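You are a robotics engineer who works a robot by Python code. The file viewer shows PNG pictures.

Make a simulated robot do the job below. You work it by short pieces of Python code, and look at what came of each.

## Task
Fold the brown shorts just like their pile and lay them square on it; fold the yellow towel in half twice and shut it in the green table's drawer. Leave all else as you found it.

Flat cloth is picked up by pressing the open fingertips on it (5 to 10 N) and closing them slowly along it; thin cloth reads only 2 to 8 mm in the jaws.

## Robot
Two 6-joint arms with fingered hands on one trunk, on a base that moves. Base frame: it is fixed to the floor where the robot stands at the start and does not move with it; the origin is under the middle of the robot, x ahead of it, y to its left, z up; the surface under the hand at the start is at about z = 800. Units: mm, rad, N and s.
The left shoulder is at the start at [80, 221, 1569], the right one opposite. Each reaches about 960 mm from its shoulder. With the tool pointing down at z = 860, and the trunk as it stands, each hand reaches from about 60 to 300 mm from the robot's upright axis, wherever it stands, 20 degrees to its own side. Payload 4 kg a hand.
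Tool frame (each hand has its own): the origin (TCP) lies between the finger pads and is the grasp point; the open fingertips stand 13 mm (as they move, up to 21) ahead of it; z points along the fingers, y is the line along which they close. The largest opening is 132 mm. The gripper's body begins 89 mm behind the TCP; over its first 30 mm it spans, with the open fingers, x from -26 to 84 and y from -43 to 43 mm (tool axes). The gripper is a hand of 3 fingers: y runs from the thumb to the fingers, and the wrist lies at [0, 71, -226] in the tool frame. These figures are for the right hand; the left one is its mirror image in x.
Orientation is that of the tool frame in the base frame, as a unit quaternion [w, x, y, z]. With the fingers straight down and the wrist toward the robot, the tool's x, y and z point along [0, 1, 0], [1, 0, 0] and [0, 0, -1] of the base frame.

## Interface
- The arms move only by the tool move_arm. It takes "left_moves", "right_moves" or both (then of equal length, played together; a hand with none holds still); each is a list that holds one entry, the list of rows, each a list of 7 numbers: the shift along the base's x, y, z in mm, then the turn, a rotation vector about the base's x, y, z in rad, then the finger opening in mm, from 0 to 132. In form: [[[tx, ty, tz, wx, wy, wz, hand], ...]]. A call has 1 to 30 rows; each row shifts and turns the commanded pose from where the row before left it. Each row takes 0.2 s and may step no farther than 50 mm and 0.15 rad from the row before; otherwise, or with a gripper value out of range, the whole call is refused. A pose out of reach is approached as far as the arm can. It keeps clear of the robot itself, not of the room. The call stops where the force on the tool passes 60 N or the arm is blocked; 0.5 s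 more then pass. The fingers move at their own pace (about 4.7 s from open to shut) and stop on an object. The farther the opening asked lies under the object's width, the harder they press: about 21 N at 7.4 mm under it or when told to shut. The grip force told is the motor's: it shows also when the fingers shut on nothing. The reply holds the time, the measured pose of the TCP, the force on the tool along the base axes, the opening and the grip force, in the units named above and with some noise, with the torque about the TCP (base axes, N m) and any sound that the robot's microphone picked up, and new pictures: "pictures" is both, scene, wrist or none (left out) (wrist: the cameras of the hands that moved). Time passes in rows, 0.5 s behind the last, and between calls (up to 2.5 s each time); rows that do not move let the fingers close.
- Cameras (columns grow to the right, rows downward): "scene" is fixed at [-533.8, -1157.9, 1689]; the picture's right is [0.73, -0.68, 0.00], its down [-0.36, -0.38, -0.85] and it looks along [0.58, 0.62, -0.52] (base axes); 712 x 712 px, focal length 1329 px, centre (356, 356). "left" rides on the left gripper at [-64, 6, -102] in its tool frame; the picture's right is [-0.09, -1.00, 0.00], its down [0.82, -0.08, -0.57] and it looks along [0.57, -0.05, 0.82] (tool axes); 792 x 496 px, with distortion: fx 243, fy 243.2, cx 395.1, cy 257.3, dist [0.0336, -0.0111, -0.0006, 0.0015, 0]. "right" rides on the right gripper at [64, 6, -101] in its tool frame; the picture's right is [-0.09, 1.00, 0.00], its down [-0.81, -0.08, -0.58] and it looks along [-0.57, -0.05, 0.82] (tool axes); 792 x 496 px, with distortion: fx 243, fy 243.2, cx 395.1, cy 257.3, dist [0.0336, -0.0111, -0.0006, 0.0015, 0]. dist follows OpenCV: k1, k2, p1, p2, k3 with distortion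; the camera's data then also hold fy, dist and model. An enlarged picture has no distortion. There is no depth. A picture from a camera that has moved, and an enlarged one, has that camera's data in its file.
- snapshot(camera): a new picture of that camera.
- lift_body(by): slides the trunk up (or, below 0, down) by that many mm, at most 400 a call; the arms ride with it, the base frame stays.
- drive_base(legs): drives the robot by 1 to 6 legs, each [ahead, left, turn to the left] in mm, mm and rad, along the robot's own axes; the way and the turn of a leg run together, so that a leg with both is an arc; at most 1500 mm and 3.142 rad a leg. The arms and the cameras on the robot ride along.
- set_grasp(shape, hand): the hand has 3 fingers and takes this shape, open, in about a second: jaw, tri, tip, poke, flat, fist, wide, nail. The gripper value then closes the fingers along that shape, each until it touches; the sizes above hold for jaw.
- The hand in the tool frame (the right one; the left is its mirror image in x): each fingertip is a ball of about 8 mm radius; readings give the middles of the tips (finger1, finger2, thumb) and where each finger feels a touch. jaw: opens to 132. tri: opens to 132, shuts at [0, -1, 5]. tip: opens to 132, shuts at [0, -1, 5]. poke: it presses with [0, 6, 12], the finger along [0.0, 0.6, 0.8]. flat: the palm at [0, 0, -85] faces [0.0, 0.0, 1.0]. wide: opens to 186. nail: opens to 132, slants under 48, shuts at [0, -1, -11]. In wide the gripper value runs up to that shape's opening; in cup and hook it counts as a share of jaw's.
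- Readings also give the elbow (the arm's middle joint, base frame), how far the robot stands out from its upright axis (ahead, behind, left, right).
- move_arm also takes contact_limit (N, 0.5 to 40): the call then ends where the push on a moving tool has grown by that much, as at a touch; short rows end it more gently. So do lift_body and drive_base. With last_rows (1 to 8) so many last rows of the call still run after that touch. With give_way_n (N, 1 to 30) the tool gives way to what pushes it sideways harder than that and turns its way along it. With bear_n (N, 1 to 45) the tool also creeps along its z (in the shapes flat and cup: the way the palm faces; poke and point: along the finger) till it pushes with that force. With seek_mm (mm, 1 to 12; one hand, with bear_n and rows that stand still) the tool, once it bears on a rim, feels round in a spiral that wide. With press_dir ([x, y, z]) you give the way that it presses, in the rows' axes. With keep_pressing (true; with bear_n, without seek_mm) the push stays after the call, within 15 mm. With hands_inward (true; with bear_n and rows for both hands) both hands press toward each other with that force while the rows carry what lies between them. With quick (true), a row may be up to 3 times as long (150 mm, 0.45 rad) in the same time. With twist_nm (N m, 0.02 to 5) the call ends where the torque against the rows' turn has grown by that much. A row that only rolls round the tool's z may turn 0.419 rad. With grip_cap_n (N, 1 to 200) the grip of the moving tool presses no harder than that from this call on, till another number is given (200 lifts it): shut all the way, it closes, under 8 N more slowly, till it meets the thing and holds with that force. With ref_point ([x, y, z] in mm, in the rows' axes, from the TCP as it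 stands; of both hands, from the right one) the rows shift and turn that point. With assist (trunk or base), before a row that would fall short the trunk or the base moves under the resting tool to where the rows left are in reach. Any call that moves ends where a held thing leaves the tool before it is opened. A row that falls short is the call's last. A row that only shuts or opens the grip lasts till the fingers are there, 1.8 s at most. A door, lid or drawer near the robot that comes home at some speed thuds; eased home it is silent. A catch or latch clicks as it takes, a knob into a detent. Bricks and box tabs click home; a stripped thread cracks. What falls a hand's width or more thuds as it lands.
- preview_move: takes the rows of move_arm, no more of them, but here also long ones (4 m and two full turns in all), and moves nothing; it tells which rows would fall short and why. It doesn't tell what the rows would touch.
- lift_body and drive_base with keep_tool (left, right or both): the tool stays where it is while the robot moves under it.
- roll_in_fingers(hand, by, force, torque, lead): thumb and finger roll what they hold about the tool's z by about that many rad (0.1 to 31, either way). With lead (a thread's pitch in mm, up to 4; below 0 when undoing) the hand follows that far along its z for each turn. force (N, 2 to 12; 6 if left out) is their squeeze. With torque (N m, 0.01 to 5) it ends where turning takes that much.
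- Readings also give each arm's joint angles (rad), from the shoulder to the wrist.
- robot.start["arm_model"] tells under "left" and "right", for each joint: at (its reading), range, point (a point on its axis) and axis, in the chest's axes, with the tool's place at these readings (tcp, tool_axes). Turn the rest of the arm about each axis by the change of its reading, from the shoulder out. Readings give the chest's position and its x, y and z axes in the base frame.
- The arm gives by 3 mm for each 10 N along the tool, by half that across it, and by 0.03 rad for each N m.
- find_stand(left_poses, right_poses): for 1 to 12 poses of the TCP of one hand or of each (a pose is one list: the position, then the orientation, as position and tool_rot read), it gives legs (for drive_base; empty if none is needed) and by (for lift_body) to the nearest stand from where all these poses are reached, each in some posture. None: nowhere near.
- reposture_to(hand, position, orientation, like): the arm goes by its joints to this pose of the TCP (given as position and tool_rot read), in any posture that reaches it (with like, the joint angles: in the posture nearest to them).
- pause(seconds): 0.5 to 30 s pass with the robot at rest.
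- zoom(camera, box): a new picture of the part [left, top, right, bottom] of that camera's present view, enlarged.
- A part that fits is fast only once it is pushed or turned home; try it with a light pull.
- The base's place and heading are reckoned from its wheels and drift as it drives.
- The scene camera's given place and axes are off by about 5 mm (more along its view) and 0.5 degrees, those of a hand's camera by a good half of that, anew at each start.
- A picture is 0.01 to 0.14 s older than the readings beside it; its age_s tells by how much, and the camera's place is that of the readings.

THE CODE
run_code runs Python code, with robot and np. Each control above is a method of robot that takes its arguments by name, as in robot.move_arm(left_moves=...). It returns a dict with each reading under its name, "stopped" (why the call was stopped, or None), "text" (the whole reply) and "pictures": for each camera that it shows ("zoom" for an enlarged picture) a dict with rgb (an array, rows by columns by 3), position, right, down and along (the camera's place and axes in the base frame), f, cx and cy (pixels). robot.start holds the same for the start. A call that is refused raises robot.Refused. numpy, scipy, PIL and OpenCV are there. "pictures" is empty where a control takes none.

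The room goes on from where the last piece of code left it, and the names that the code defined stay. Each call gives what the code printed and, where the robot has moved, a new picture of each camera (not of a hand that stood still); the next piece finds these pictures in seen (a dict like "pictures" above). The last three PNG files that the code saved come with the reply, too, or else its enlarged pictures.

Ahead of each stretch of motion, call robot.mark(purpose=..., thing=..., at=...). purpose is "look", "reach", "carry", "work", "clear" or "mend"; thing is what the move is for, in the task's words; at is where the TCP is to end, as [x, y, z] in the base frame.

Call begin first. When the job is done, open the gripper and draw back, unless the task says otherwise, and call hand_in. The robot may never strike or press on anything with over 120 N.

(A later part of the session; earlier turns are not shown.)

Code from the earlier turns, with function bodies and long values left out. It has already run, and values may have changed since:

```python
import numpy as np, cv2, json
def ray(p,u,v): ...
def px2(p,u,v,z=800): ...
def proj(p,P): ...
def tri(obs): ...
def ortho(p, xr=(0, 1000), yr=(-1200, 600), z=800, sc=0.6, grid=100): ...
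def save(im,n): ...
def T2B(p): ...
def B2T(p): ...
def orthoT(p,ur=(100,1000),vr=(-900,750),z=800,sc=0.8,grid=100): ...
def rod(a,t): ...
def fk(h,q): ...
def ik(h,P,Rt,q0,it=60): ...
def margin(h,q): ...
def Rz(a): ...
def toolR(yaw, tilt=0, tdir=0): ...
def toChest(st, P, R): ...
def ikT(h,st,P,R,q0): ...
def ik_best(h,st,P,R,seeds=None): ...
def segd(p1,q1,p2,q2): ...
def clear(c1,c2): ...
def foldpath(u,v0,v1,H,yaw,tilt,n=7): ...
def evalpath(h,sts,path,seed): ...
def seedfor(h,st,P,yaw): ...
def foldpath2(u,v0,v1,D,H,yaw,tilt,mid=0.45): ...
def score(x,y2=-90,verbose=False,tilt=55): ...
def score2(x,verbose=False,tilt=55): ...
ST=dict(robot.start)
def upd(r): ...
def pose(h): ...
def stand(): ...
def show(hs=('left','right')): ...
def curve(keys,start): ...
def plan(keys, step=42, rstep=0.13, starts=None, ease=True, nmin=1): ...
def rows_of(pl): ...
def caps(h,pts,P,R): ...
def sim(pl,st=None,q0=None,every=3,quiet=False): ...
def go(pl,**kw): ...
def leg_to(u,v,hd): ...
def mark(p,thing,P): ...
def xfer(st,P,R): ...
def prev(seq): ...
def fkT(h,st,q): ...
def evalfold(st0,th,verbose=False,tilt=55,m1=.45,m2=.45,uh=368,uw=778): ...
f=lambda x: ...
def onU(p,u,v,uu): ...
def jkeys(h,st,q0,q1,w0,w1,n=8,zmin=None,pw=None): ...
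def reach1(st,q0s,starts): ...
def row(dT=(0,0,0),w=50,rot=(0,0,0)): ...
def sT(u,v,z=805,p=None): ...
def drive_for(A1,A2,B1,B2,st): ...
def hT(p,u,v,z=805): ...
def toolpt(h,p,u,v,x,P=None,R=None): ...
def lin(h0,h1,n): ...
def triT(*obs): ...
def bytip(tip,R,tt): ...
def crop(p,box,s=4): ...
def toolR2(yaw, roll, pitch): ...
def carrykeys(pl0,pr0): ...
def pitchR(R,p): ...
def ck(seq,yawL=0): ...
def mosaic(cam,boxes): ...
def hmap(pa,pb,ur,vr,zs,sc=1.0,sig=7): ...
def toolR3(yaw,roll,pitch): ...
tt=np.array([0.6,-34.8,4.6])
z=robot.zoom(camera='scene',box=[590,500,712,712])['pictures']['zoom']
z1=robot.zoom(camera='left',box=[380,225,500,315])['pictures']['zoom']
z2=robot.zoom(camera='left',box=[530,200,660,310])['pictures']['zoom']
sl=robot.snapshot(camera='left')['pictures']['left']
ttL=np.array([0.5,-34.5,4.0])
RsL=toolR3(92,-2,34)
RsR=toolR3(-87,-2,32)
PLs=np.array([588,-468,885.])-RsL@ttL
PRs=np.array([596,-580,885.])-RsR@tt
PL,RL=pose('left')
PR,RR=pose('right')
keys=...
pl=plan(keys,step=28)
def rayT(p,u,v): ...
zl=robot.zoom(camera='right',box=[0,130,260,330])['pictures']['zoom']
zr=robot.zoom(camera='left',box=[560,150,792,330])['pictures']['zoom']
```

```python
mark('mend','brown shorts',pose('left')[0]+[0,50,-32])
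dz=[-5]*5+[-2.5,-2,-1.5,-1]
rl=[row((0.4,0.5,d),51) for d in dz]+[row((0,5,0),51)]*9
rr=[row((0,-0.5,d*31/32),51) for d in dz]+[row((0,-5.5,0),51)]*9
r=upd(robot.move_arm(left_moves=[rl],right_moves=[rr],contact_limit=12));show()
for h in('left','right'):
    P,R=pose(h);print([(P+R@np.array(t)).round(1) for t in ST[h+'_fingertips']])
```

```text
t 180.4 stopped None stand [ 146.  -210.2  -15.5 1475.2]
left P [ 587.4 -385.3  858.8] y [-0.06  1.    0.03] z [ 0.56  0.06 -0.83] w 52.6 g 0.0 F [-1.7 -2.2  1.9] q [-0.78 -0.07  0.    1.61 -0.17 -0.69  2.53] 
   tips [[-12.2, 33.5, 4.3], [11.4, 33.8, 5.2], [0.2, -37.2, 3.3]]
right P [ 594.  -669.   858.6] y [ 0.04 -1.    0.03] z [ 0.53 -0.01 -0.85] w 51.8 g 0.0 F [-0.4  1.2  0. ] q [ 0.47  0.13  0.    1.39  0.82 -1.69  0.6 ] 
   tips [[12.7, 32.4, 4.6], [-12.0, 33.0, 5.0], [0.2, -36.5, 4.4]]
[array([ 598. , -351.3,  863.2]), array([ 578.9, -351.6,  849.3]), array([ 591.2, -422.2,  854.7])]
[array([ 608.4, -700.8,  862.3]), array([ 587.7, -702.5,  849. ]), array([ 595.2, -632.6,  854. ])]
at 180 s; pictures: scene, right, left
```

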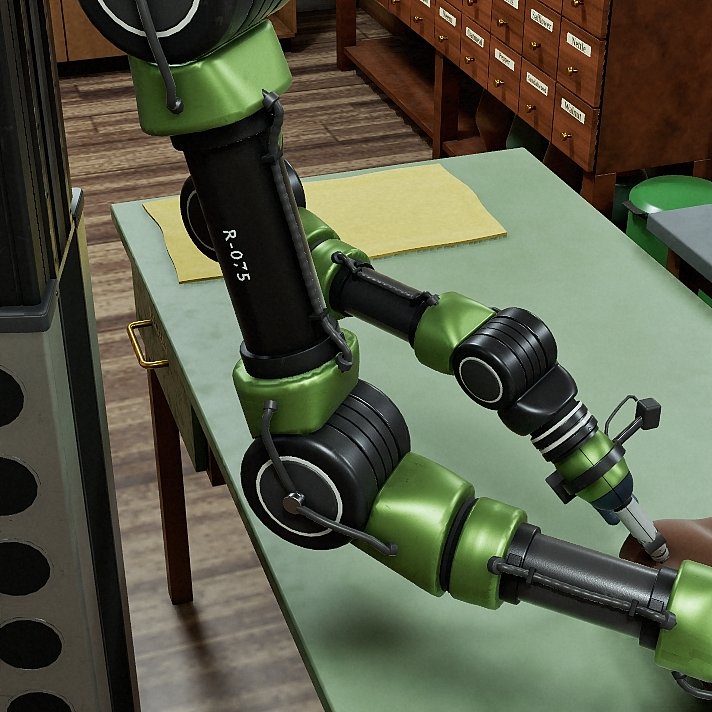

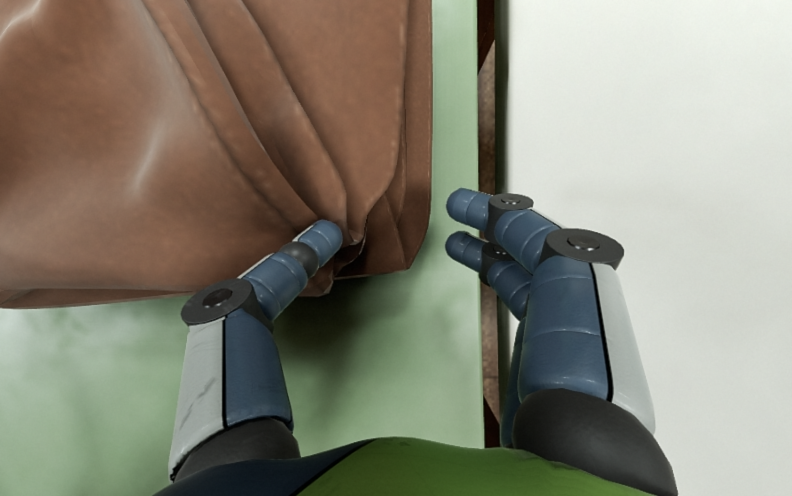

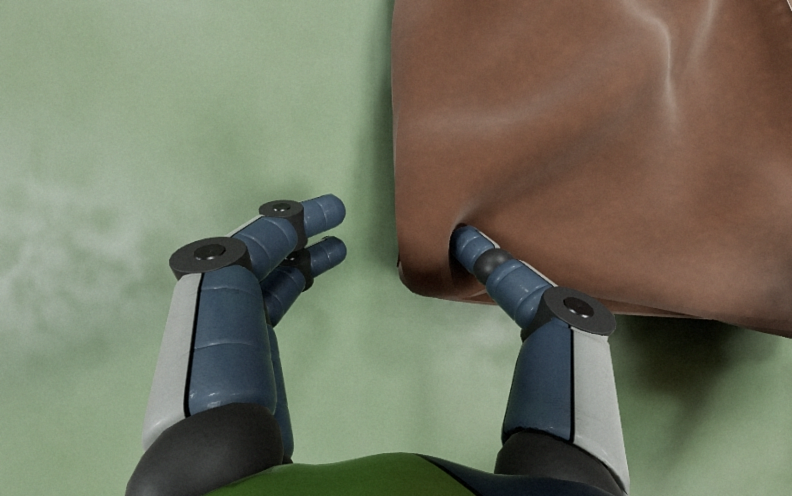

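```python
PL,RL=pose('left');PR,RR=pose('right')
keys={'left':[(PL+[-2,-6,20],RL,51),(PL+[-10,-4,70],pitchR(RL,4),51),(PL+[-10,10,125],pitchR(RL,9),51)],'right':[(PR+[-2,0,20],RR,51),(PR+[-6,0,70],pitchR(RR,7),51),(PR+[0,5,130],pitchR(RR,14),51)]}
pl=plan(keys,step=18);q=sim(pl,quiet=True)
mark('clear','brown shorts',keys['left'][-1][0])
r=go(pl);show()
zl=robot.zoom(camera='left',box=[330,60,680,335])['pictures']['zoom'];save(zl['rgb'],'a.png')
zr=robot.zoom(camera='right',box=[140,60,490,335])['pictures']['zoom'];save(zr['rgb'],'b.png')
save(np.hstack([orthoT(seen[h],(520,900),(-740,-330),845,1.6,50) for h in('left','right')]),'c.png')
```

```text
rows 9 err 0.000 margin 0.19 clear 160 maxdq 0.06
t 182.8 stopped None stand [ 146.  -210.2  -15.5 1475.2]
left P [ 577.8 -374.3  983. ] y [-0.07  1.    0.03] z [ 0.68  0.07 -0.73] w 51.4 g 0.1 F [-2.2  2.1  1.2] q [-0.87 -0.13  0.    1.97 -0.33 -0.94  2.55] 
   tips [[-12.2, 33.5, 4.3], [11.4, 33.8, 5.2], [-0.6, -35.8, 3.7]]
right P [ 594.5 -664.6  988.3] y [ 0.03 -1.    0.03] z [ 0.71 -0.   -0.7 ] w 51.5 g 0.1 F [-0.7 -1.4 -0.8] q [ 0.54  0.04  0.    1.77  1.02 -1.81  0.68] 
   tips [[11.7, 34.1, 4.7], [-12.0, 33.0, 5.0], [-0.1, -34.1, 3.4]]
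at 183 s; pictures: scene, right, left, a.png, b.png, c.png
```

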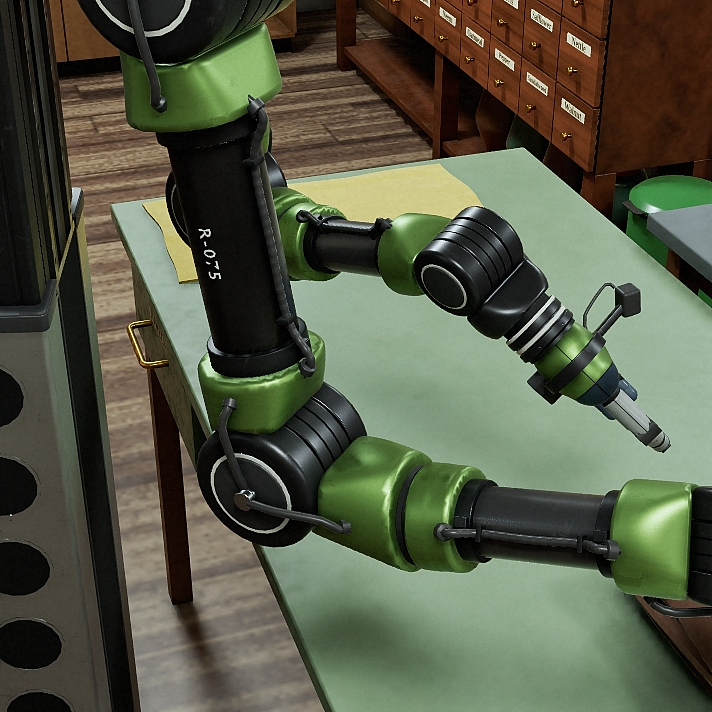

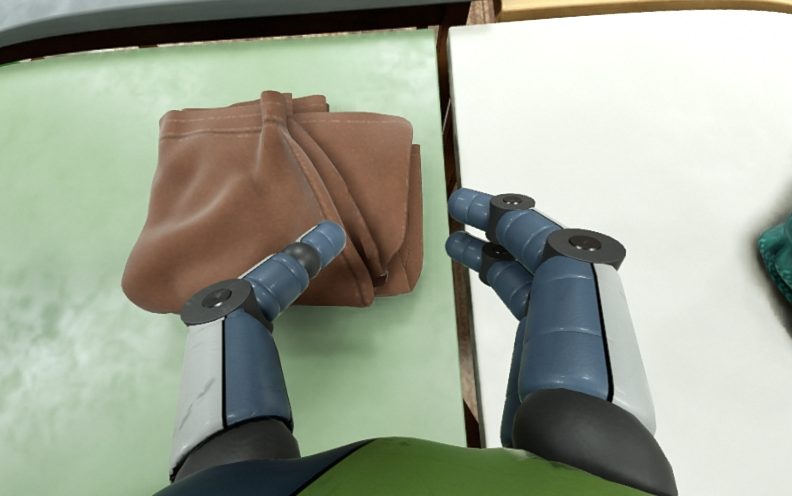

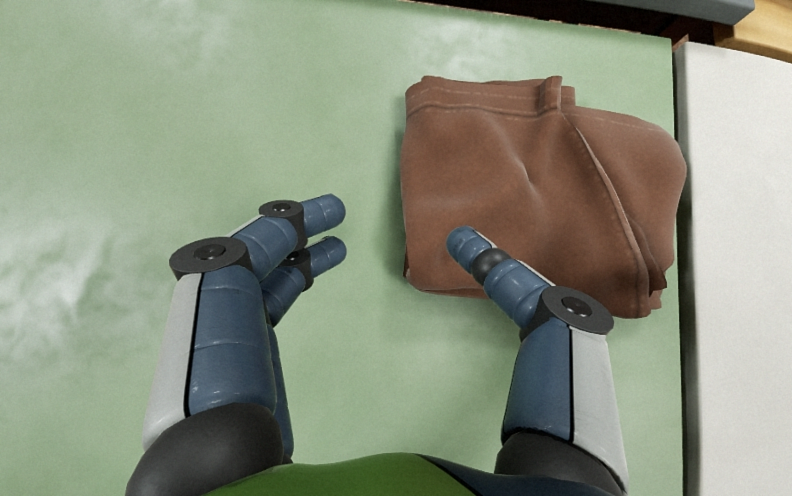

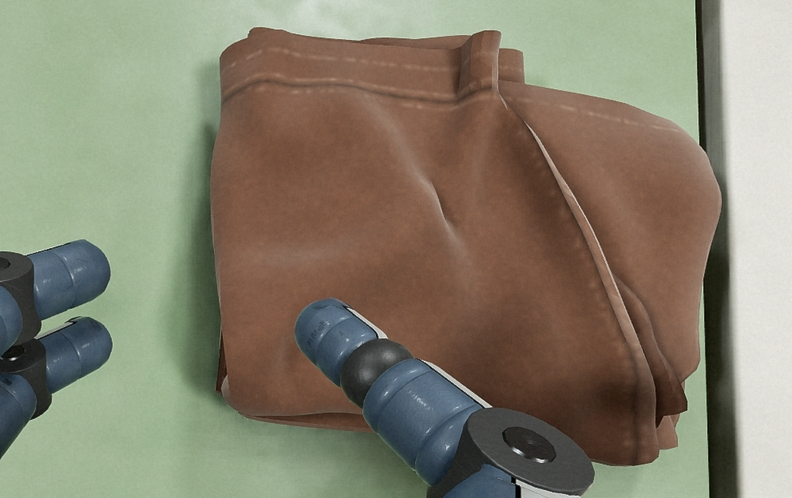

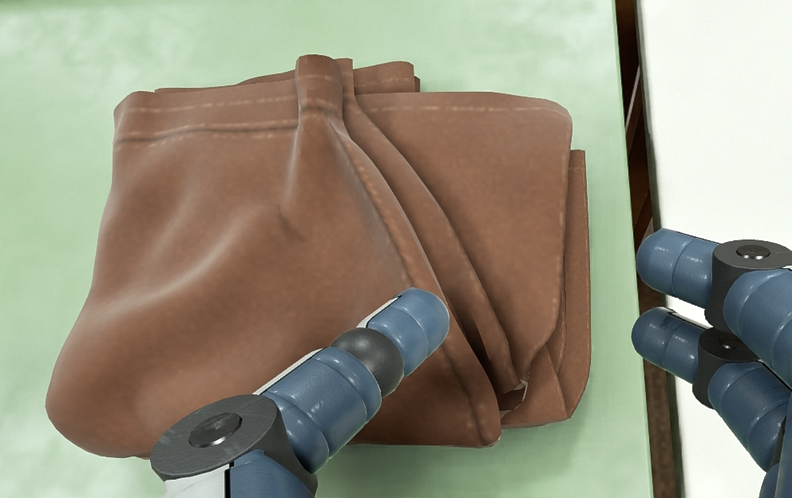

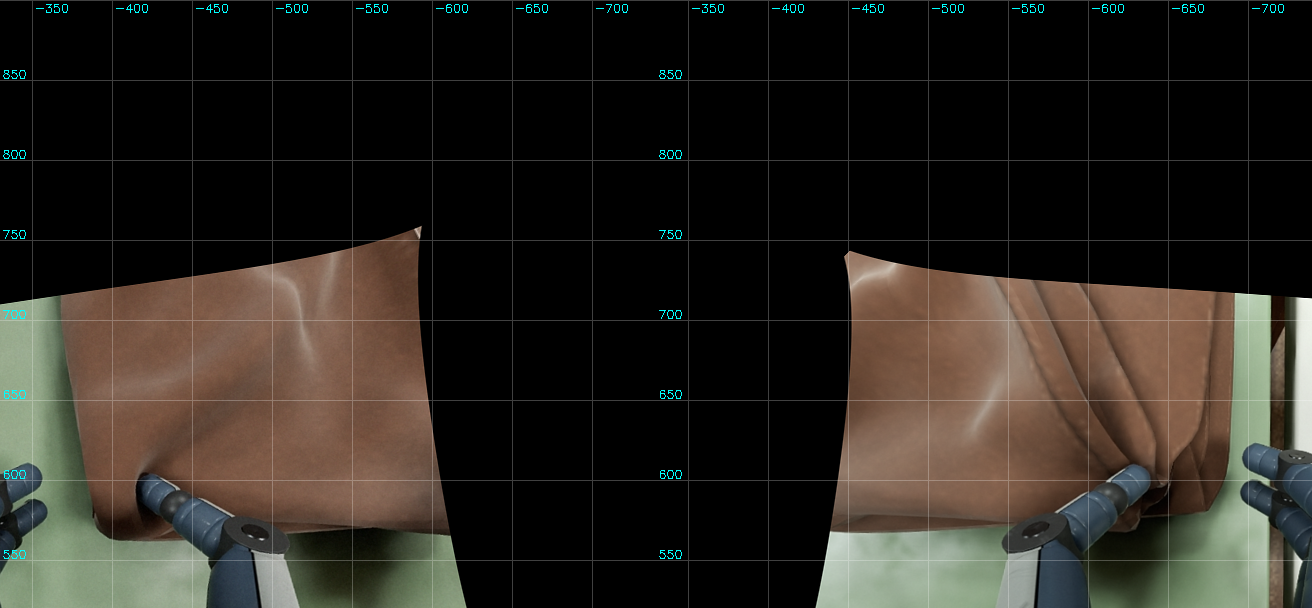

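```python
save(np.hstack([orthoT(seen[h],(520,900),(-740,-330),845,1.6,50) for h in('left','right')]),'a.png')
print('near-left',triT((zl,224,390),(zr,47,415)))
print('near-right',triT((zl,655,462),(zr,497,442)))
print('waist-left',triT((zl,222,55),(zr,116,105)))
print('left mid',triT((zl,213,260),(zr,88,290)))
print('pleat',triT((zl,472,35),(zr,298,57)))
z1=robot.zoom(camera='left',box=[385,225,505,315])['pictures']['zoom'];save(z1['rgb'],'b.png')
z2=robot.zoom(camera='right',box=[100,190,260,330])['pictures']['zoom'];save(z2['rgb'],'c.png')
```

```text
near-left (array([ 581.2, -390.2,  870.3]), array([9.5, 9.5]))
near-right (array([ 566. , -633.6,  854.2]), array([0.6, 0.6]))
waist-left (array([ 808.2, -363. ,  830.9]), array([7.6, 7.6]))
left mid (array([ 661. , -375.9,  843.7]), array([10.4, 10.4]))
pleat (array([ 809.8, -513.7,  864.4]), array([3.2, 3.2]))
at 183 s; pictures: a.png, b.png, c.png
```

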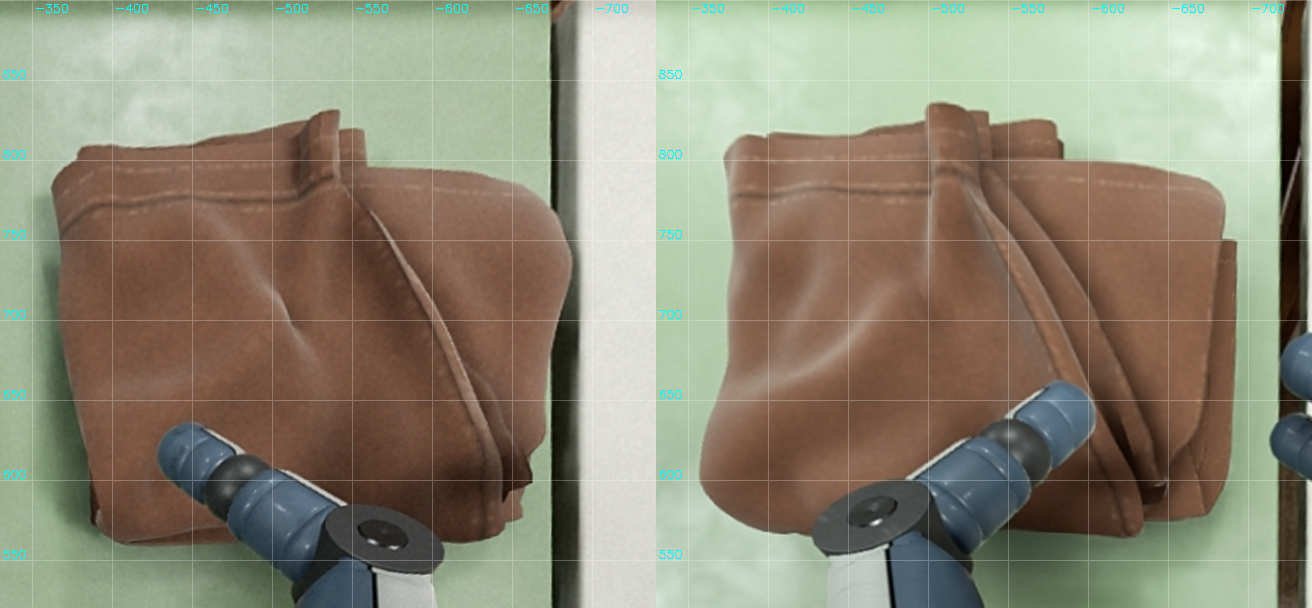

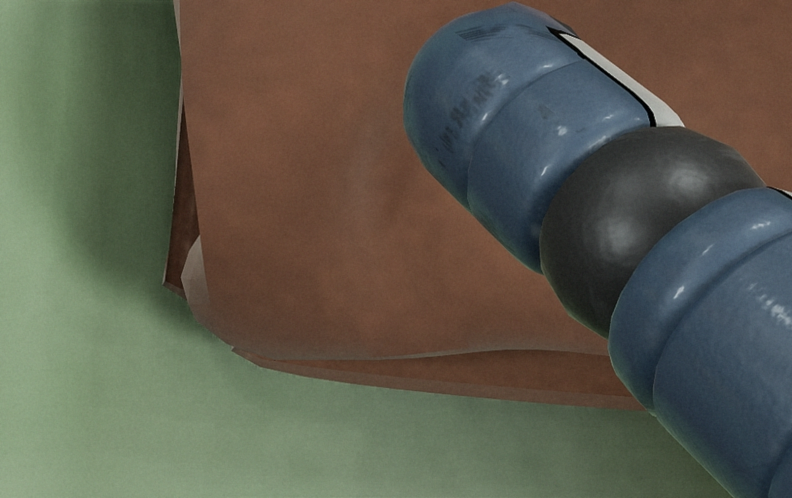

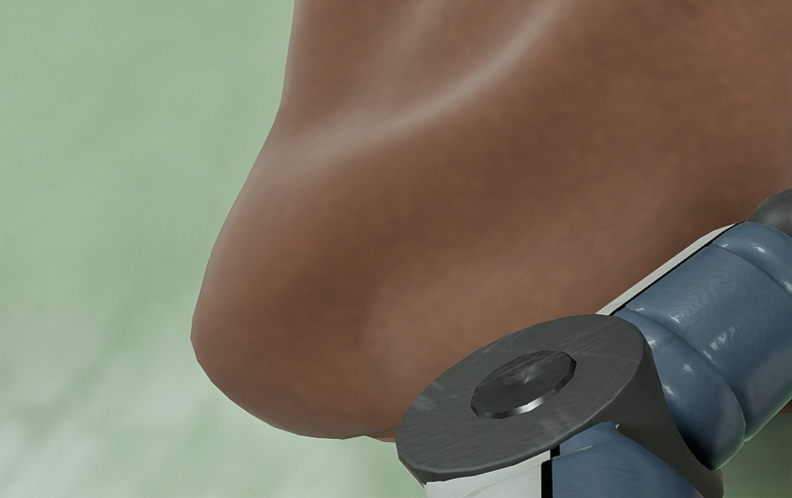

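```python
Rn=toolR3(-87,2,20)
Pn=np.array([712,-548,872.])
PR,RR=pose('right')
pl=plan({'right':[(Pn+[-35,-35,55],pitchR(Rn,8),51),(Pn,Rn,51)]},step=28);q=sim(pl,every=3)
mark('mend','brown shorts',Pn+[0,-22,-22])
r=go(pl)
r=upd(robot.move_arm(right_moves=[[row((0,0,-3),51)]*3+[row((0,0,-1.5),51)]*14],contact_limit=4));show(('right',))
P,R=pose('right');print([(P+R@np.array(t)).round(1) for t in ST['right_fingertips']])
```

```text
0  r [ 594. -665.  988.] q[ 0.56  0.05  1.76  1.02 -1.82  0.67] e0.000 el1103 wr1148 cl 165
3  r [ 636. -623.  962.] q[ 0.38  0.11  1.66  0.94 -1.74  0.81] e0.000 el1107 wr1139 cl 151
6  r [ 683. -577.  920.] q[ 0.21  0.25  1.42  0.85 -1.69  0.95] e0.000 el1122 wr1119 cl 121
9  r [ 712. -548.  872.] q[ 0.11  0.37  1.14  0.8  -1.58  0.98] e0.000 el1140 wr1082 cl 93
rows 9 err 0.000 margin 0.19 clear 93 maxdq 0.12
t 188.5 stopped stopped in row 10 (right hand): the force on the tool changed by as much as was asked; the commanded pose now lies on the row's line, as far along as the tool got stand [ 146.  -210.2  -15.5 1475.2]
right P [ 712.6 -548.8  857.4] y [ 0.07 -1.   -0.04] z [ 0.35  0.06 -0.94] w 51.5 g 0.0 F [-0.8 -0.   3. ] q [ 0.1   0.38  0.    1.09  0.81 -1.54  0.95] 
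   tips [[11.7, 34.1, 4.7], [-12.0, 33.0, 5.0], [-0.4, -34.6, 3.9]]
[array([ 727.4, -582. ,  855.8]), array([ 705.2, -582. ,  847.3]), array([ 711.3, -514.1,  854.9])]
at 188 s; pictures: scene, right
```

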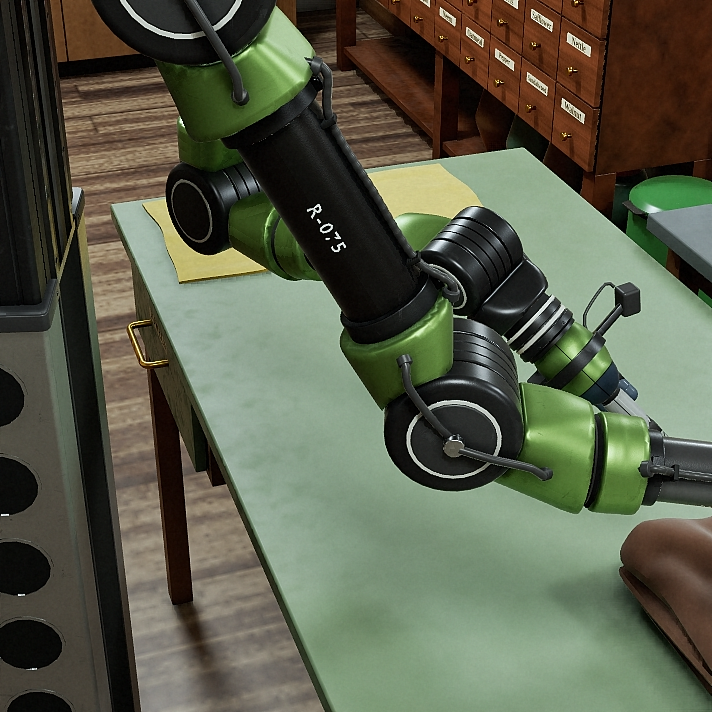

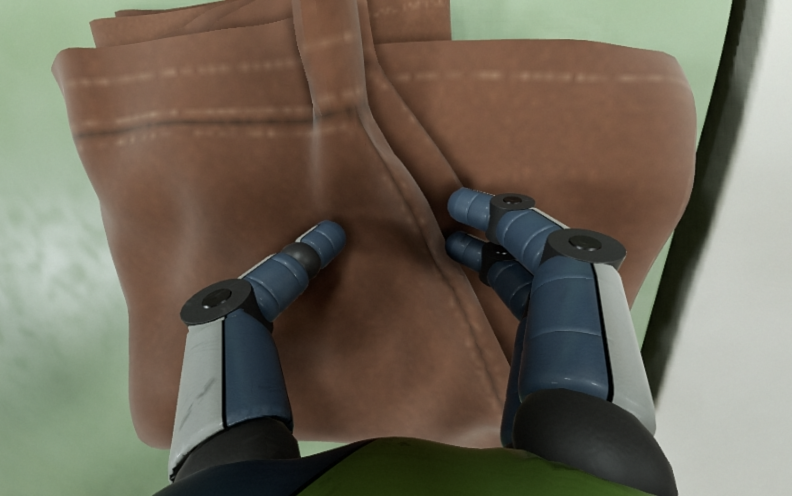

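```python
rows=[row((0,0,-1.2),51,(-0.03,0,0))]*3+[row((0,0,0),51)]*2+[row((0.2,-2,0),51)]+[row((0.3,-3.4,0),51)]*6+[row((0,-1,0),51)]
r=upd(robot.move_arm(right_moves=[rows],bear_n=6,press_dir=[0,0,-1]));show(('right',))
P,R=pose('right');print([(P+R@np.array(t)).round(1) for t in ST['right_fingertips']])
zl=robot.zoom(camera='left',box=[330,60,680,335])['pictures']['zoom'];save(zl['rgb'],'a.png')
```

```text
t 191.7 stopped None stand [ 146.  -210.2  -15.5 1475.3]
right P [ 714.6 -569.7  854.7] y [ 0.07 -1.    0.05] z [ 0.35 -0.02 -0.94] w 44.2 g 0.3 F [-1.1  3.4  6.1] q [ 0.1   0.39  0.    1.08  0.72 -1.52  0.93] 
   tips [[11.8, 28.5, 5.1], [-11.8, 25.2, 3.8], [-0.2, -32.9, 4.2]]
[array([ 729.4, -597.2,  855.4]), array([ 706.6, -595.8,  848.4]), array([ 713.7, -537. ,  849. ])]
at 192 s; pictures: scene, right, a.png
```

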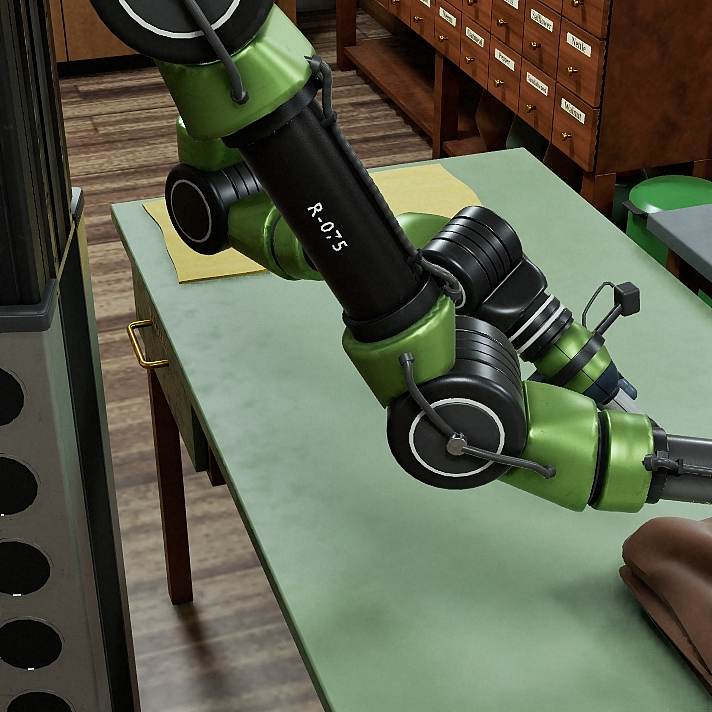

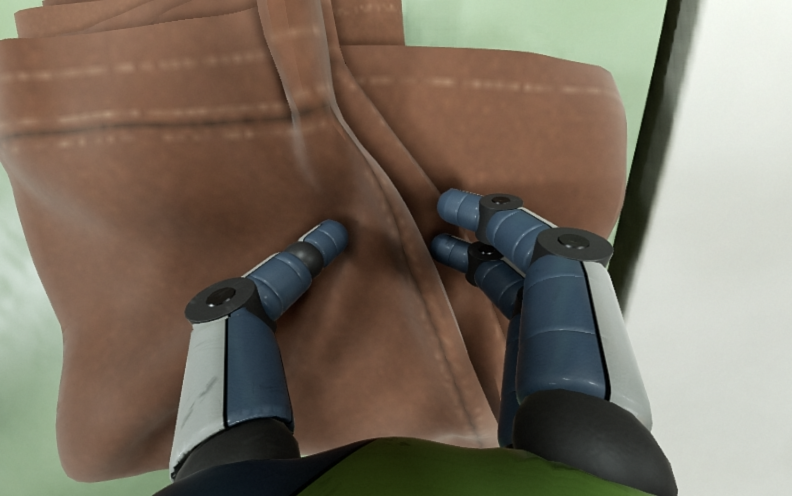

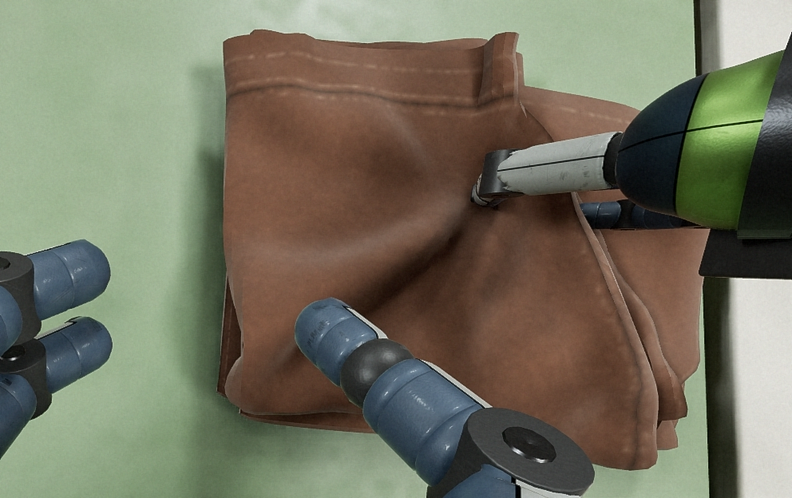

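```python
PR,RR=pose('right')
keys={'right':[(PR+[0,0,18],RR,51),(PR+[-35,-20,75],pitchR(RR,12),51),(np.array([610,-620,1000.]),pitchR(RR,26),51)]}
pl=plan(keys,step=24);q=sim(pl,quiet=True)
mark('clear','brown shorts',keys['right'][-1][0])
r=go(pl);show(('right',))
zl=robot.zoom(camera='left',box=[330,60,680,335])['pictures']['zoom'];save(zl['rgb'],'a.png')
zr=robot.zoom(camera='right',box=[180,60,530,335])['pictures']['zoom'];save(zr['rgb'],'b.png')
save(np.hstack([orthoT(p,(520,900),(-740,-330),840,1.6,50) for p in(zl,zr)]),'c.png')
```

```text
rows 10 err 0.000 margin 0.26 clear 95 maxdq 0.12
t 194.3 stopped None stand [ 146.  -210.2  -15.5 1475.2]
right P [ 609.8 -621.8  998.4] y [ 0.04 -1.    0.06] z [ 0.72 -0.01 -0.69] w 50.2 g 0.2 F [-0.2 -1.2 -0.6] q [ 0.43 -0.    0.    1.85  0.99 -1.74  0.73] 
   tips [[12.2, 33.2, 5.1], [-11.6, 33.8, 5.1], [-0.3, -34.1, 3.8]]
at 194 s; pictures: scene, right, a.png, b.png, c.png
```

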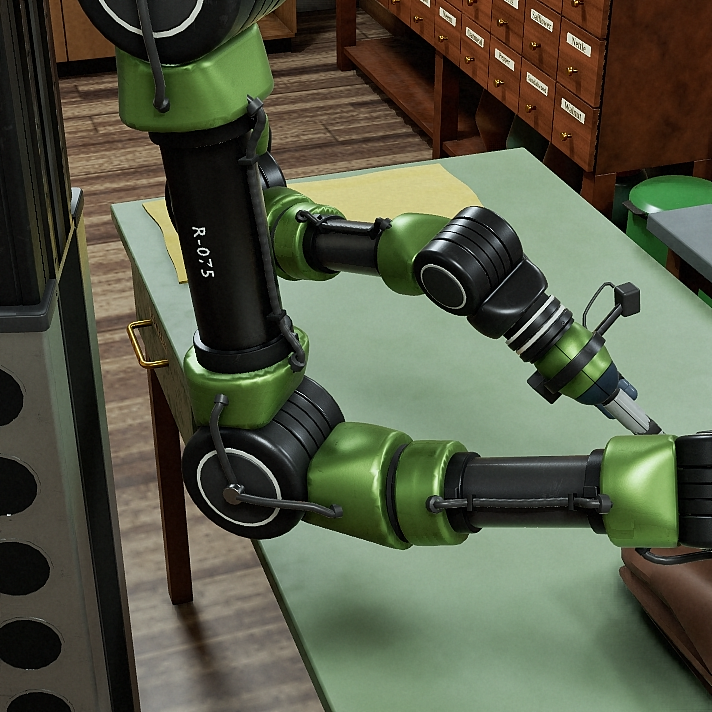

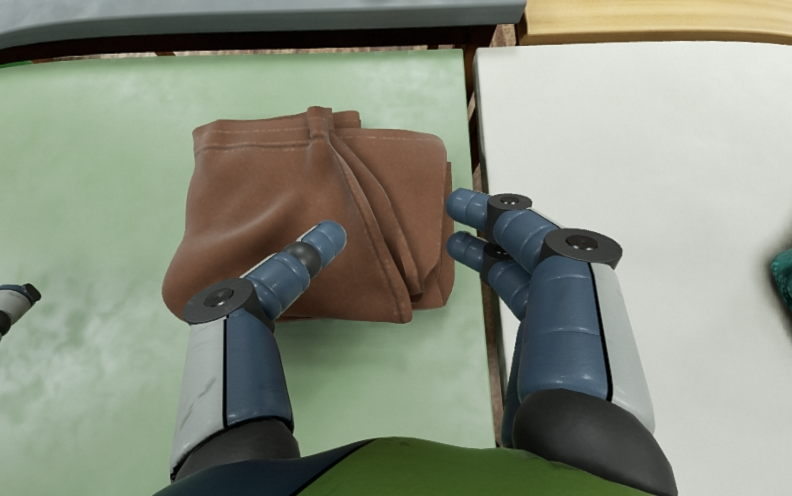

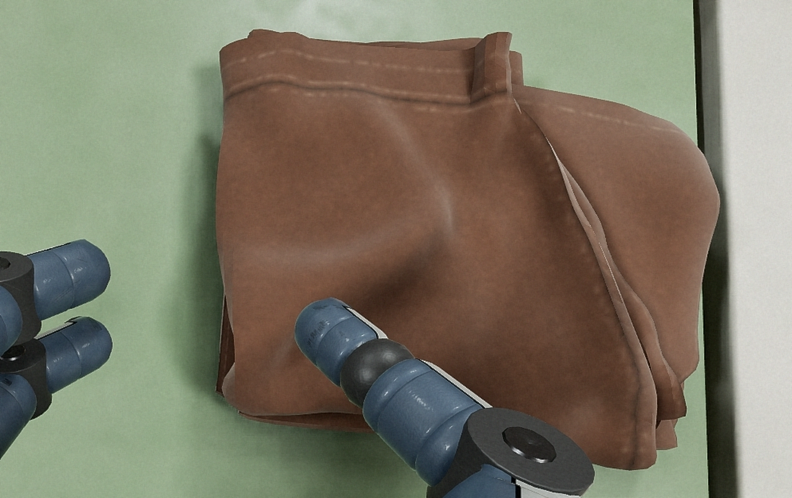

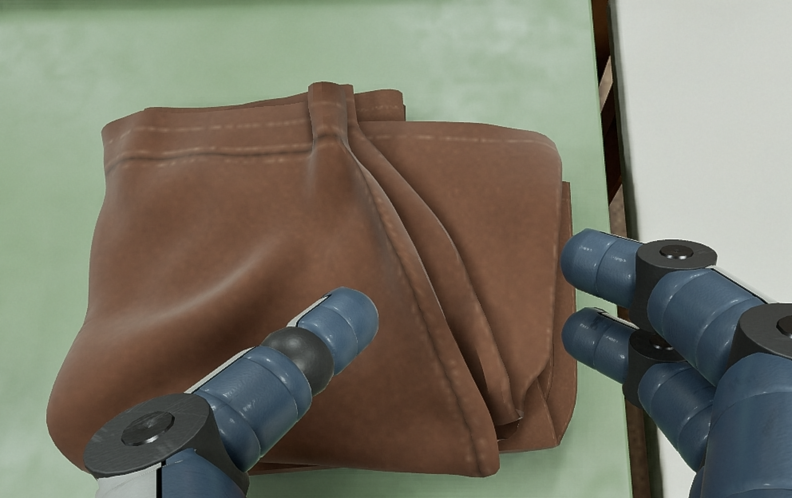

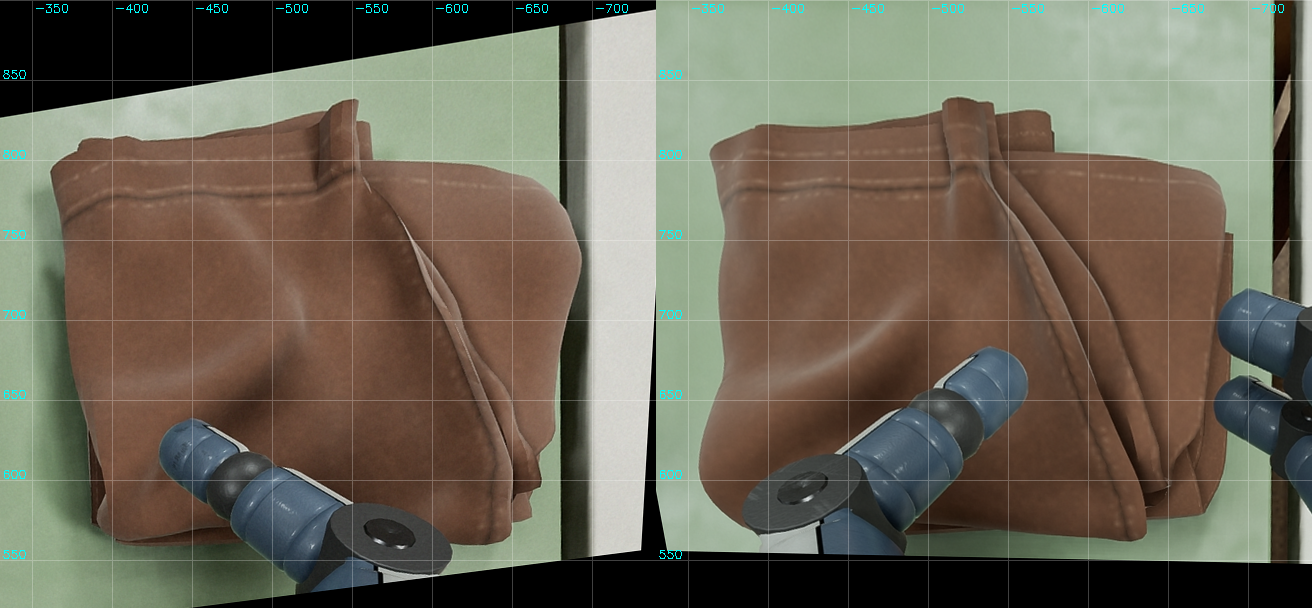

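```python
s0=robot.start['pictures']['scene']
save(np.hstack([orthoT(p,(220,860),(300,700),804,1.3,50) for p in(s0,seen['scene'])]),'a.png')
# where the camera sits on the left hand in the scene picture
sc=seen['scene'];im=sc['rgb'].copy();P,R=pose('left')
for t,c in(([-64,6,-102],(255,0,0)),([0,0,0],(0,0,255)),([0,71,-226],(255,255,0)),([-130,0,-130],(255,0,255)),([50,0,-110],(0,255,255))):
    uv=proj(sc,T2B(P+R@np.array(t,float)-[11,11,0]));cv2.circle(im,tuple(int(round(a)) for a in np.ravel(uv)),3,c,-1)
save(cv2.resize(im[200:480,400:712],None,fx=3,fy=3,interpolation=cv2.INTER_CUBIC),'b.png')
save(s0['rgb'],'c.png')
```

```text
at 194 s; pictures: a.png, b.png, c.png
```

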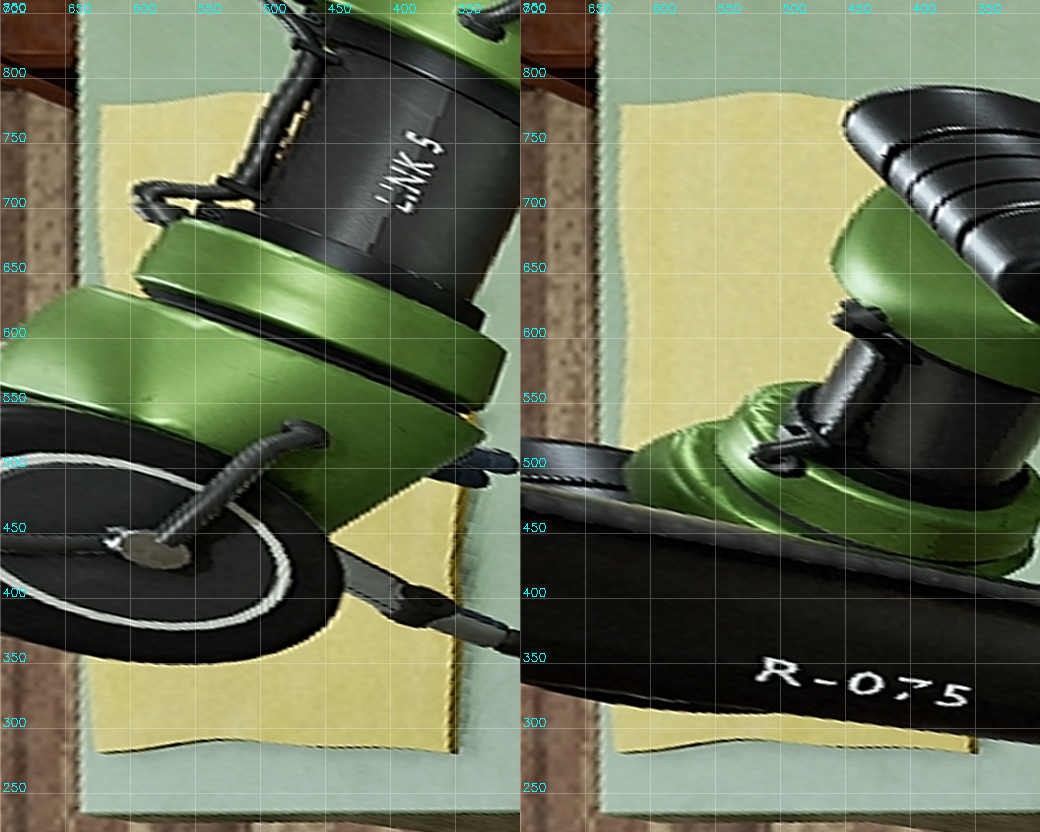

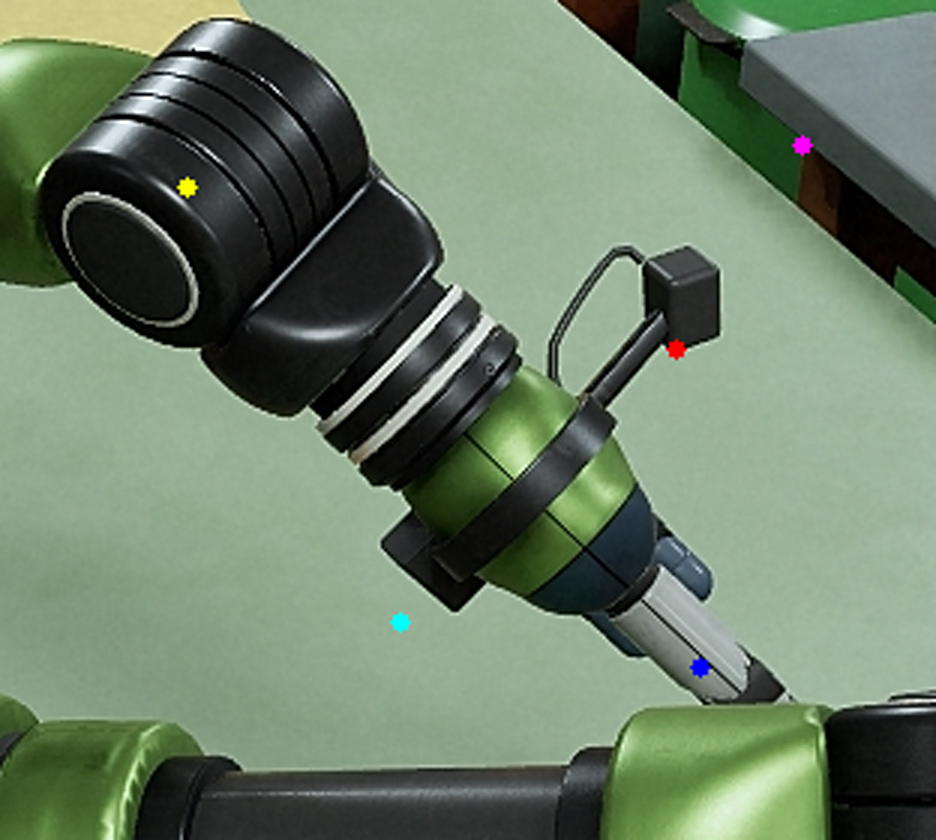

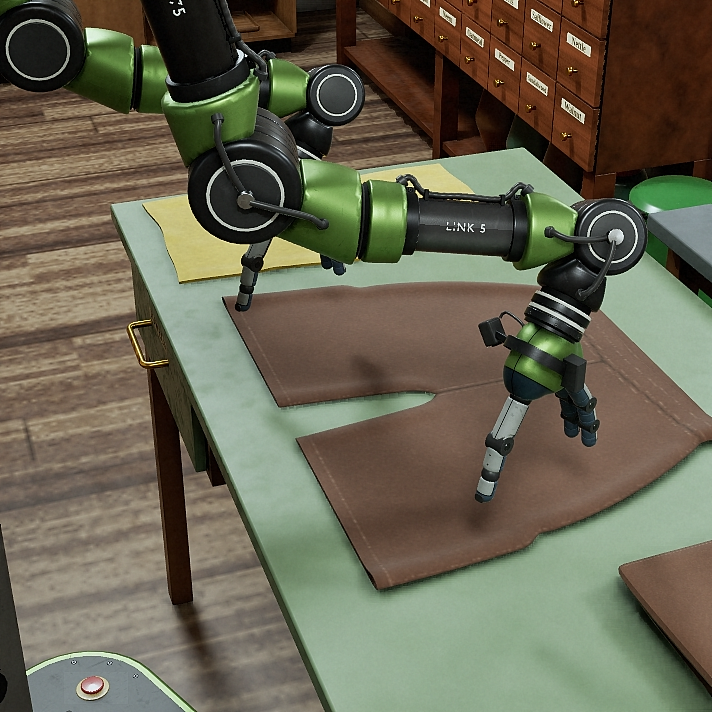

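```python
import itertools,time
lay=[(499,813,0),(505,900,5),(518,985,15),(508,945,25),(455,882,40),(400,832,52),(370,850,52),(350,920,40)]
def pathfor(u,yaw): return [(np.array([u,v,z],float),toolR(yaw,t,-90)) for v,z,t in lay]
res=[];t0=time.time()
for th,a,b,cz in itertools.product((30,40,50,60),(60,110,160),(60,130,200,270),(1400,1475,1550)):
    c,s=np.cos(np.radians(th)),np.sin(np.radians(th))
    if a-68*c+124*s>215: continue
    dl=(285-a)*c+(620-b)*s;dt=-(285-a)*s+(620-b)*c
    if dl<320 and dt<330: continue
    st=(a,b,th,cz);best={}
    for h,u in(('left',325),('right',762)):
        for yaw in(90,-90):
            p=pathfor(u,yaw);e=evalpath(h,[st]*len(p),p,seedfor(h,st,p[0][0],yaw))
            if e: best[(h,yaw)]=e
    for yl in(90,-90):
        for yr in(90,-90):
            if ('left',yl) in best and ('right',yr) in best:
                L=best[('left',yl)];Rr=best[('right',yr)]
                cl=min(clear(x[1],y[1]) for x,y in zip(L[1],Rr[1]))
                res.append((min(L[0],Rr[0]),round(L[0],2),round(Rr[0],2),st,yl,yr,round(cl)))
res.sort(key=lambda x:-x[0]);print(time.time()-t0,len(res))
for x in res[:25]:print(x[1:])
```

```text
15.990529537200928 6
(np.float64(0.17), np.float64(0.45), (110, 60, 60, 1400), -90, -90, 34)
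(np.float64(0.05), np.float64(0.5), (60, 130, 60, 1400), -90, -90, -12)
(np.float64(0.04), np.float64(0.25), (110, 130, 60, 1475), -90, -90, 16)
(np.float64(0.03), np.float64(0.44), (160, 60, 50, 1400), -90, -90, 72)
(np.float64(0.0), np.float64(0.55), (110, 130, 60, 1400), -90, -90, -8)
(np.float64(0.08), np.float64(-0.04), (110, 60, 50, 1400), -90, -90, 58)
at 194 s; pictures: none, as the robot has not moved
```

```python
def path2(h,yaw,phi,c,tmax):
    # c: centre of the pinch line at the end of the lay; phi: turn of the towel in the air
    sg=-1 if h=='left' else 1;half=218.5
    out=[(np.array([543.5+sg*half,499,813.]),toolR(yaw)),(np.array([543.5+sg*half,499,900.]),toolR(yaw,5,-90))]
    e=np.array([np.cos(np.radians(phi)),np.sin(np.radians(phi)),0]);n=np.array([-e[1],e[0],0])
    for d,z,t in[(118,985,.3),(108,945,.5),(55,882,.8),(0,832,1),(-30,850,1),(-45,910,.9)]:
        out.append((np.array([c[0],c[1],z])+sg*half*e+d*n,toolR(yaw+phi,t*tmax,-90+phi)))
    return out
res=[];t0=time.time()
for th,a,b,cz in itertools.product((35,50,65),(90,150),(60,140,220),(1400,1490)):
    c,s=np.cos(np.radians(th)),np.sin(np.radians(th))
    if a-68*c+124*s>220: continue
    dl=(285-a)*c+(620-b)*s;dt=-(285-a)*s+(620-b)*c
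    if dl<320 and dt<330: continue
    st=(a,b,th,cz)
    for phi,cc in[(0,(543,480)),(-15,(525,430)),(-30,(500,380))]:
        best={}
        for h in('left','right'):
            for yaw in(90,-90):
                p=path2(h,yaw,phi,cc,50);e=evalpath(h,[st]*len(p),p,seedfor(h,st,p[0][0],yaw))
                if e: best[(h,yaw)]=e
        for yl in(90,-90):
            for yr in(90,-90):
                if ('left',yl) in best and ('right',yr) in best:
                    L=best[('left',yl)];Rr=best[('right',yr)]
                    cl=min(clear(x[1],y[1]) for x,y in zip(L[1],Rr[1]))
                    res.append((min(L[0],Rr[0]),round(L[0],2),round(Rr[0],2),st,phi,yl,yr,round(cl)))
res.sort(key=lambda x:-x[0]);print(time.time()-t0,len(res))
for x in res[:25]:print(x[1:])
```

```text
6.699779748916626 36
(np.float64(0.47), np.float64(0.46), (90, 60, 65, 1400), -15, -90, -90, 103)
(np.float64(0.42), np.float64(0.46), (90, 60, 65, 1400), 0, -90, -90, 70)
(np.float64(0.41), np.float64(0.36), (150, 60, 50, 1400), -15, -90, -90, 175)
(np.float64(0.35), np.float64(0.55), (90, 140, 65, 1400), -15, -90, -90, 31)
(np.float64(0.35), np.float64(0.43), (90, 140, 65, 1400), -30, -90, -90, 20)
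(np.float64(0.51), np.float64(0.32), (90, 140, 65, 1490), -15, -90, -90, 65)
(np.float64(0.53), np.float64(0.32), (90, 140, 65, 1490), -30, -90, -90, 62)
(np.float64(0.5), np.float64(0.32), (150, 140, 50, 1490), -30, -90, -90, 126)
(np.float64(0.31), np.float64(0.33), (90, 220, 50, 1490), -30, -90, -90, 49)
(np.float64(0.29), np.float64(0.38), (150, 60, 50, 1400), 0, -90, -90, 122)
(np.float64(0.29), np.float64(0.31), (90, 60, 65, 1400), -30, -90, -90, 123)
(np.float64(0.29), np.float64(0.5), (90, 220, 65, 1490), -15, -90, -90, 32)
(np.float64(0.28), np.float64(0.48), (90, 140, 50, 1400), -15, -90, -90, 82)
(np.float64(0.28), np.float64(0.35), (90, 140, 50, 1400), -30, -90, -90, 95)
(np.float64(0.31), np.float64(0.28), (150, 140, 50, 1400), -30, -90, -90, 93)
(np.float64(0.27), np.float64(0.32), (150, 140, 50, 1490), -15, -90, -90, 118)
(np.float64(0.24), np.float64(0.43), (150, 140, 50, 1400), -15, -90, -90, 94)
(np.float64(0.23), np.float64(0.64), (90, 140, 65, 1400), 0, -90, -90, 19)
(np.float64(0.21), np.float64(0.48), (90, 220, 65, 1400), -15, -90, -90, -17)
(np.float64(0.19), np.float64(0.53), (150, 220, 50, 1490), -30, -90, -90, 48)
(np.float64(0.21), np.float64(0.17), (90, 220, 65, 1400), -30, -90, -90, -18)
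(np.float64(0.31), np.float64(0.17), (90, 220, 65, 1490), -30, -90, -90, 33)
(np.float64(0.19), np.float64(0.15), (150, 60, 50, 1400), -30, -90, -90, 214)
(np.float64(0.15), np.float64(0.23), (150, 140, 35, 1400), -30, -90, -90, 177)
(np.float64(0.13), np.float64(0.48), (90, 220, 50, 1400), -30, -90, -90, 4)
at 194 s; pictures: none, as the robot has not moved
```

```python
res=[]
for th,a,b in itertools.product((48,54,60),(130,155),(100,130,160)):
    c,s=np.cos(np.radians(th)),np.sin(np.radians(th))
    if a-68*c+124*s>222: continue
    st=(a,b,th,1475)
    for phi,cc in[(-15,(525,430)),(-22,(510,410)),(-30,(500,390))]:
        best={}
        for h in('left','right'):
            p=path2(h,-90,phi,cc,52);e=evalpath(h,[st]*len(p),p,seedfor(h,st,p[0][0],-90))
            if e: best[h]=e
        if len(best)==2:
            L=best['left'];Rr=best['right'];cl=min(clear(x[1],y[1]) for x,y in zip(L[1],Rr[1]))
            res.append((min(L[0],Rr[0]),round(L[0],2),round(Rr[0],2),st,phi,round(cl),best))
res.sort(key=lambda x:-x[0])
for x in res[:12]:print(x[1:6])
for h in('left','right'):
    for q,c,pts in res[0][-1][h][1]:print(h,q.round(2),pts[3].round(),pts[5].round())
```

```text
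(np.float64(0.51), np.float64(0.51), (130, 130, 60, 1475), -22, 89)
(np.float64(0.45), np.float64(0.56), (130, 160, 60, 1475), -22, 60)
(np.float64(0.45), np.float64(0.5), (130, 160, 60, 1475), -30, 60)
(np.float64(0.46), np.float64(0.44), (155, 130, 54, 1475), -22, 118)
(np.float64(0.44), np.float64(0.51), (130, 130, 60, 1475), -15, 83)
(np.float64(0.45), np.float64(0.44), (130, 130, 60, 1475), -30, 92)
(np.float64(0.43), np.float64(0.46), (130, 160, 54, 1475), -30, 85)
(np.float64(0.44), np.float64(0.42), (155, 160, 54, 1475), -30, 84)
(np.float64(0.38), np.float64(0.38), (155, 160, 48, 1475), -30, 115)
(np.float64(0.38), np.float64(0.51), (130, 160, 54, 1475), -22, 82)
(np.float64(0.37), np.float64(0.36), (130, 130, 54, 1475), -15, 103)
(np.float64(0.49), np.float64(0.36), (130, 130, 54, 1475), -22, 113)
left [-0.72 -0.03  0.    1.53 -0.68 -1.31 -1.78] [   4.  320. 1099.] [ 325.  428. 1039.]
left [-0.77 -0.05  0.    1.79 -0.75 -1.5  -1.88] [  -6.  316. 1099.] [ 325.  409. 1119.]
left [-0.57 -0.01  0.    1.94 -0.62 -1.17 -2.42] [   8.  327. 1100.] [ 304.  482. 1183.]
left [-0.65 -0.12  0.    1.86 -0.91 -0.97 -2.12] [ -30.  308. 1098.] [ 287.  441. 1117.]
left [-0.89 -0.24  0.    1.63 -1.51 -1.02 -1.45] [ -74.  303. 1102.] [ 252.  355. 1004.]
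left [-1.15 -0.21  0.    1.32 -1.73 -1.33 -1.09] [ -64.  316. 1100.] [225. 287. 915.]
left [-1.27 -0.26  0.    1.42 -1.67 -1.43 -1.16] [ -79.  324. 1102.] [213. 259. 933.]
left [-1.29 -0.34  0.    1.74 -1.54 -1.43 -1.41] [-110.  333. 1109.] [ 211.  253. 1013.]
right [ 0.35  0.47  0.    0.86  0.65 -0.94  1.98] [ 515.  221. 1158.] [ 762.  428. 1039.]
right [ 0.38  0.36  0.    1.25  0.65 -1.16  2.12] [ 493.  196. 1139.] [ 762.  409. 1119.]
right [ 0.47  0.11  0.    1.79  0.56 -1.1   2.49] [ 427.  135. 1108.] [ 708.  318. 1183.]
right [ 0.53 -0.    0.    1.73  0.84 -0.87  2.21] [ 393.  109. 1101.] [ 692.  278. 1117.]
right [ 0.72 -0.15  0.    1.54  1.52 -0.85  1.47] [ 344.   85. 1099.] [ 657.  191. 1004.]
right [ 0.93 -0.15  0.    1.27  1.84 -1.14  1.05] [ 341.   88. 1099.] [630. 123. 915.]
right [ 1.03 -0.21  0.    1.38  1.77 -1.22  1.13] [ 318.   90. 1101.] [618.  95. 933.]
right [ 1.05 -0.3   0.    1.71  1.58 -1.19  1.42] [ 285.   91. 1106.] [ 616.   89. 1013.]
at 194 s; pictures: none, as the robot has not moved
```

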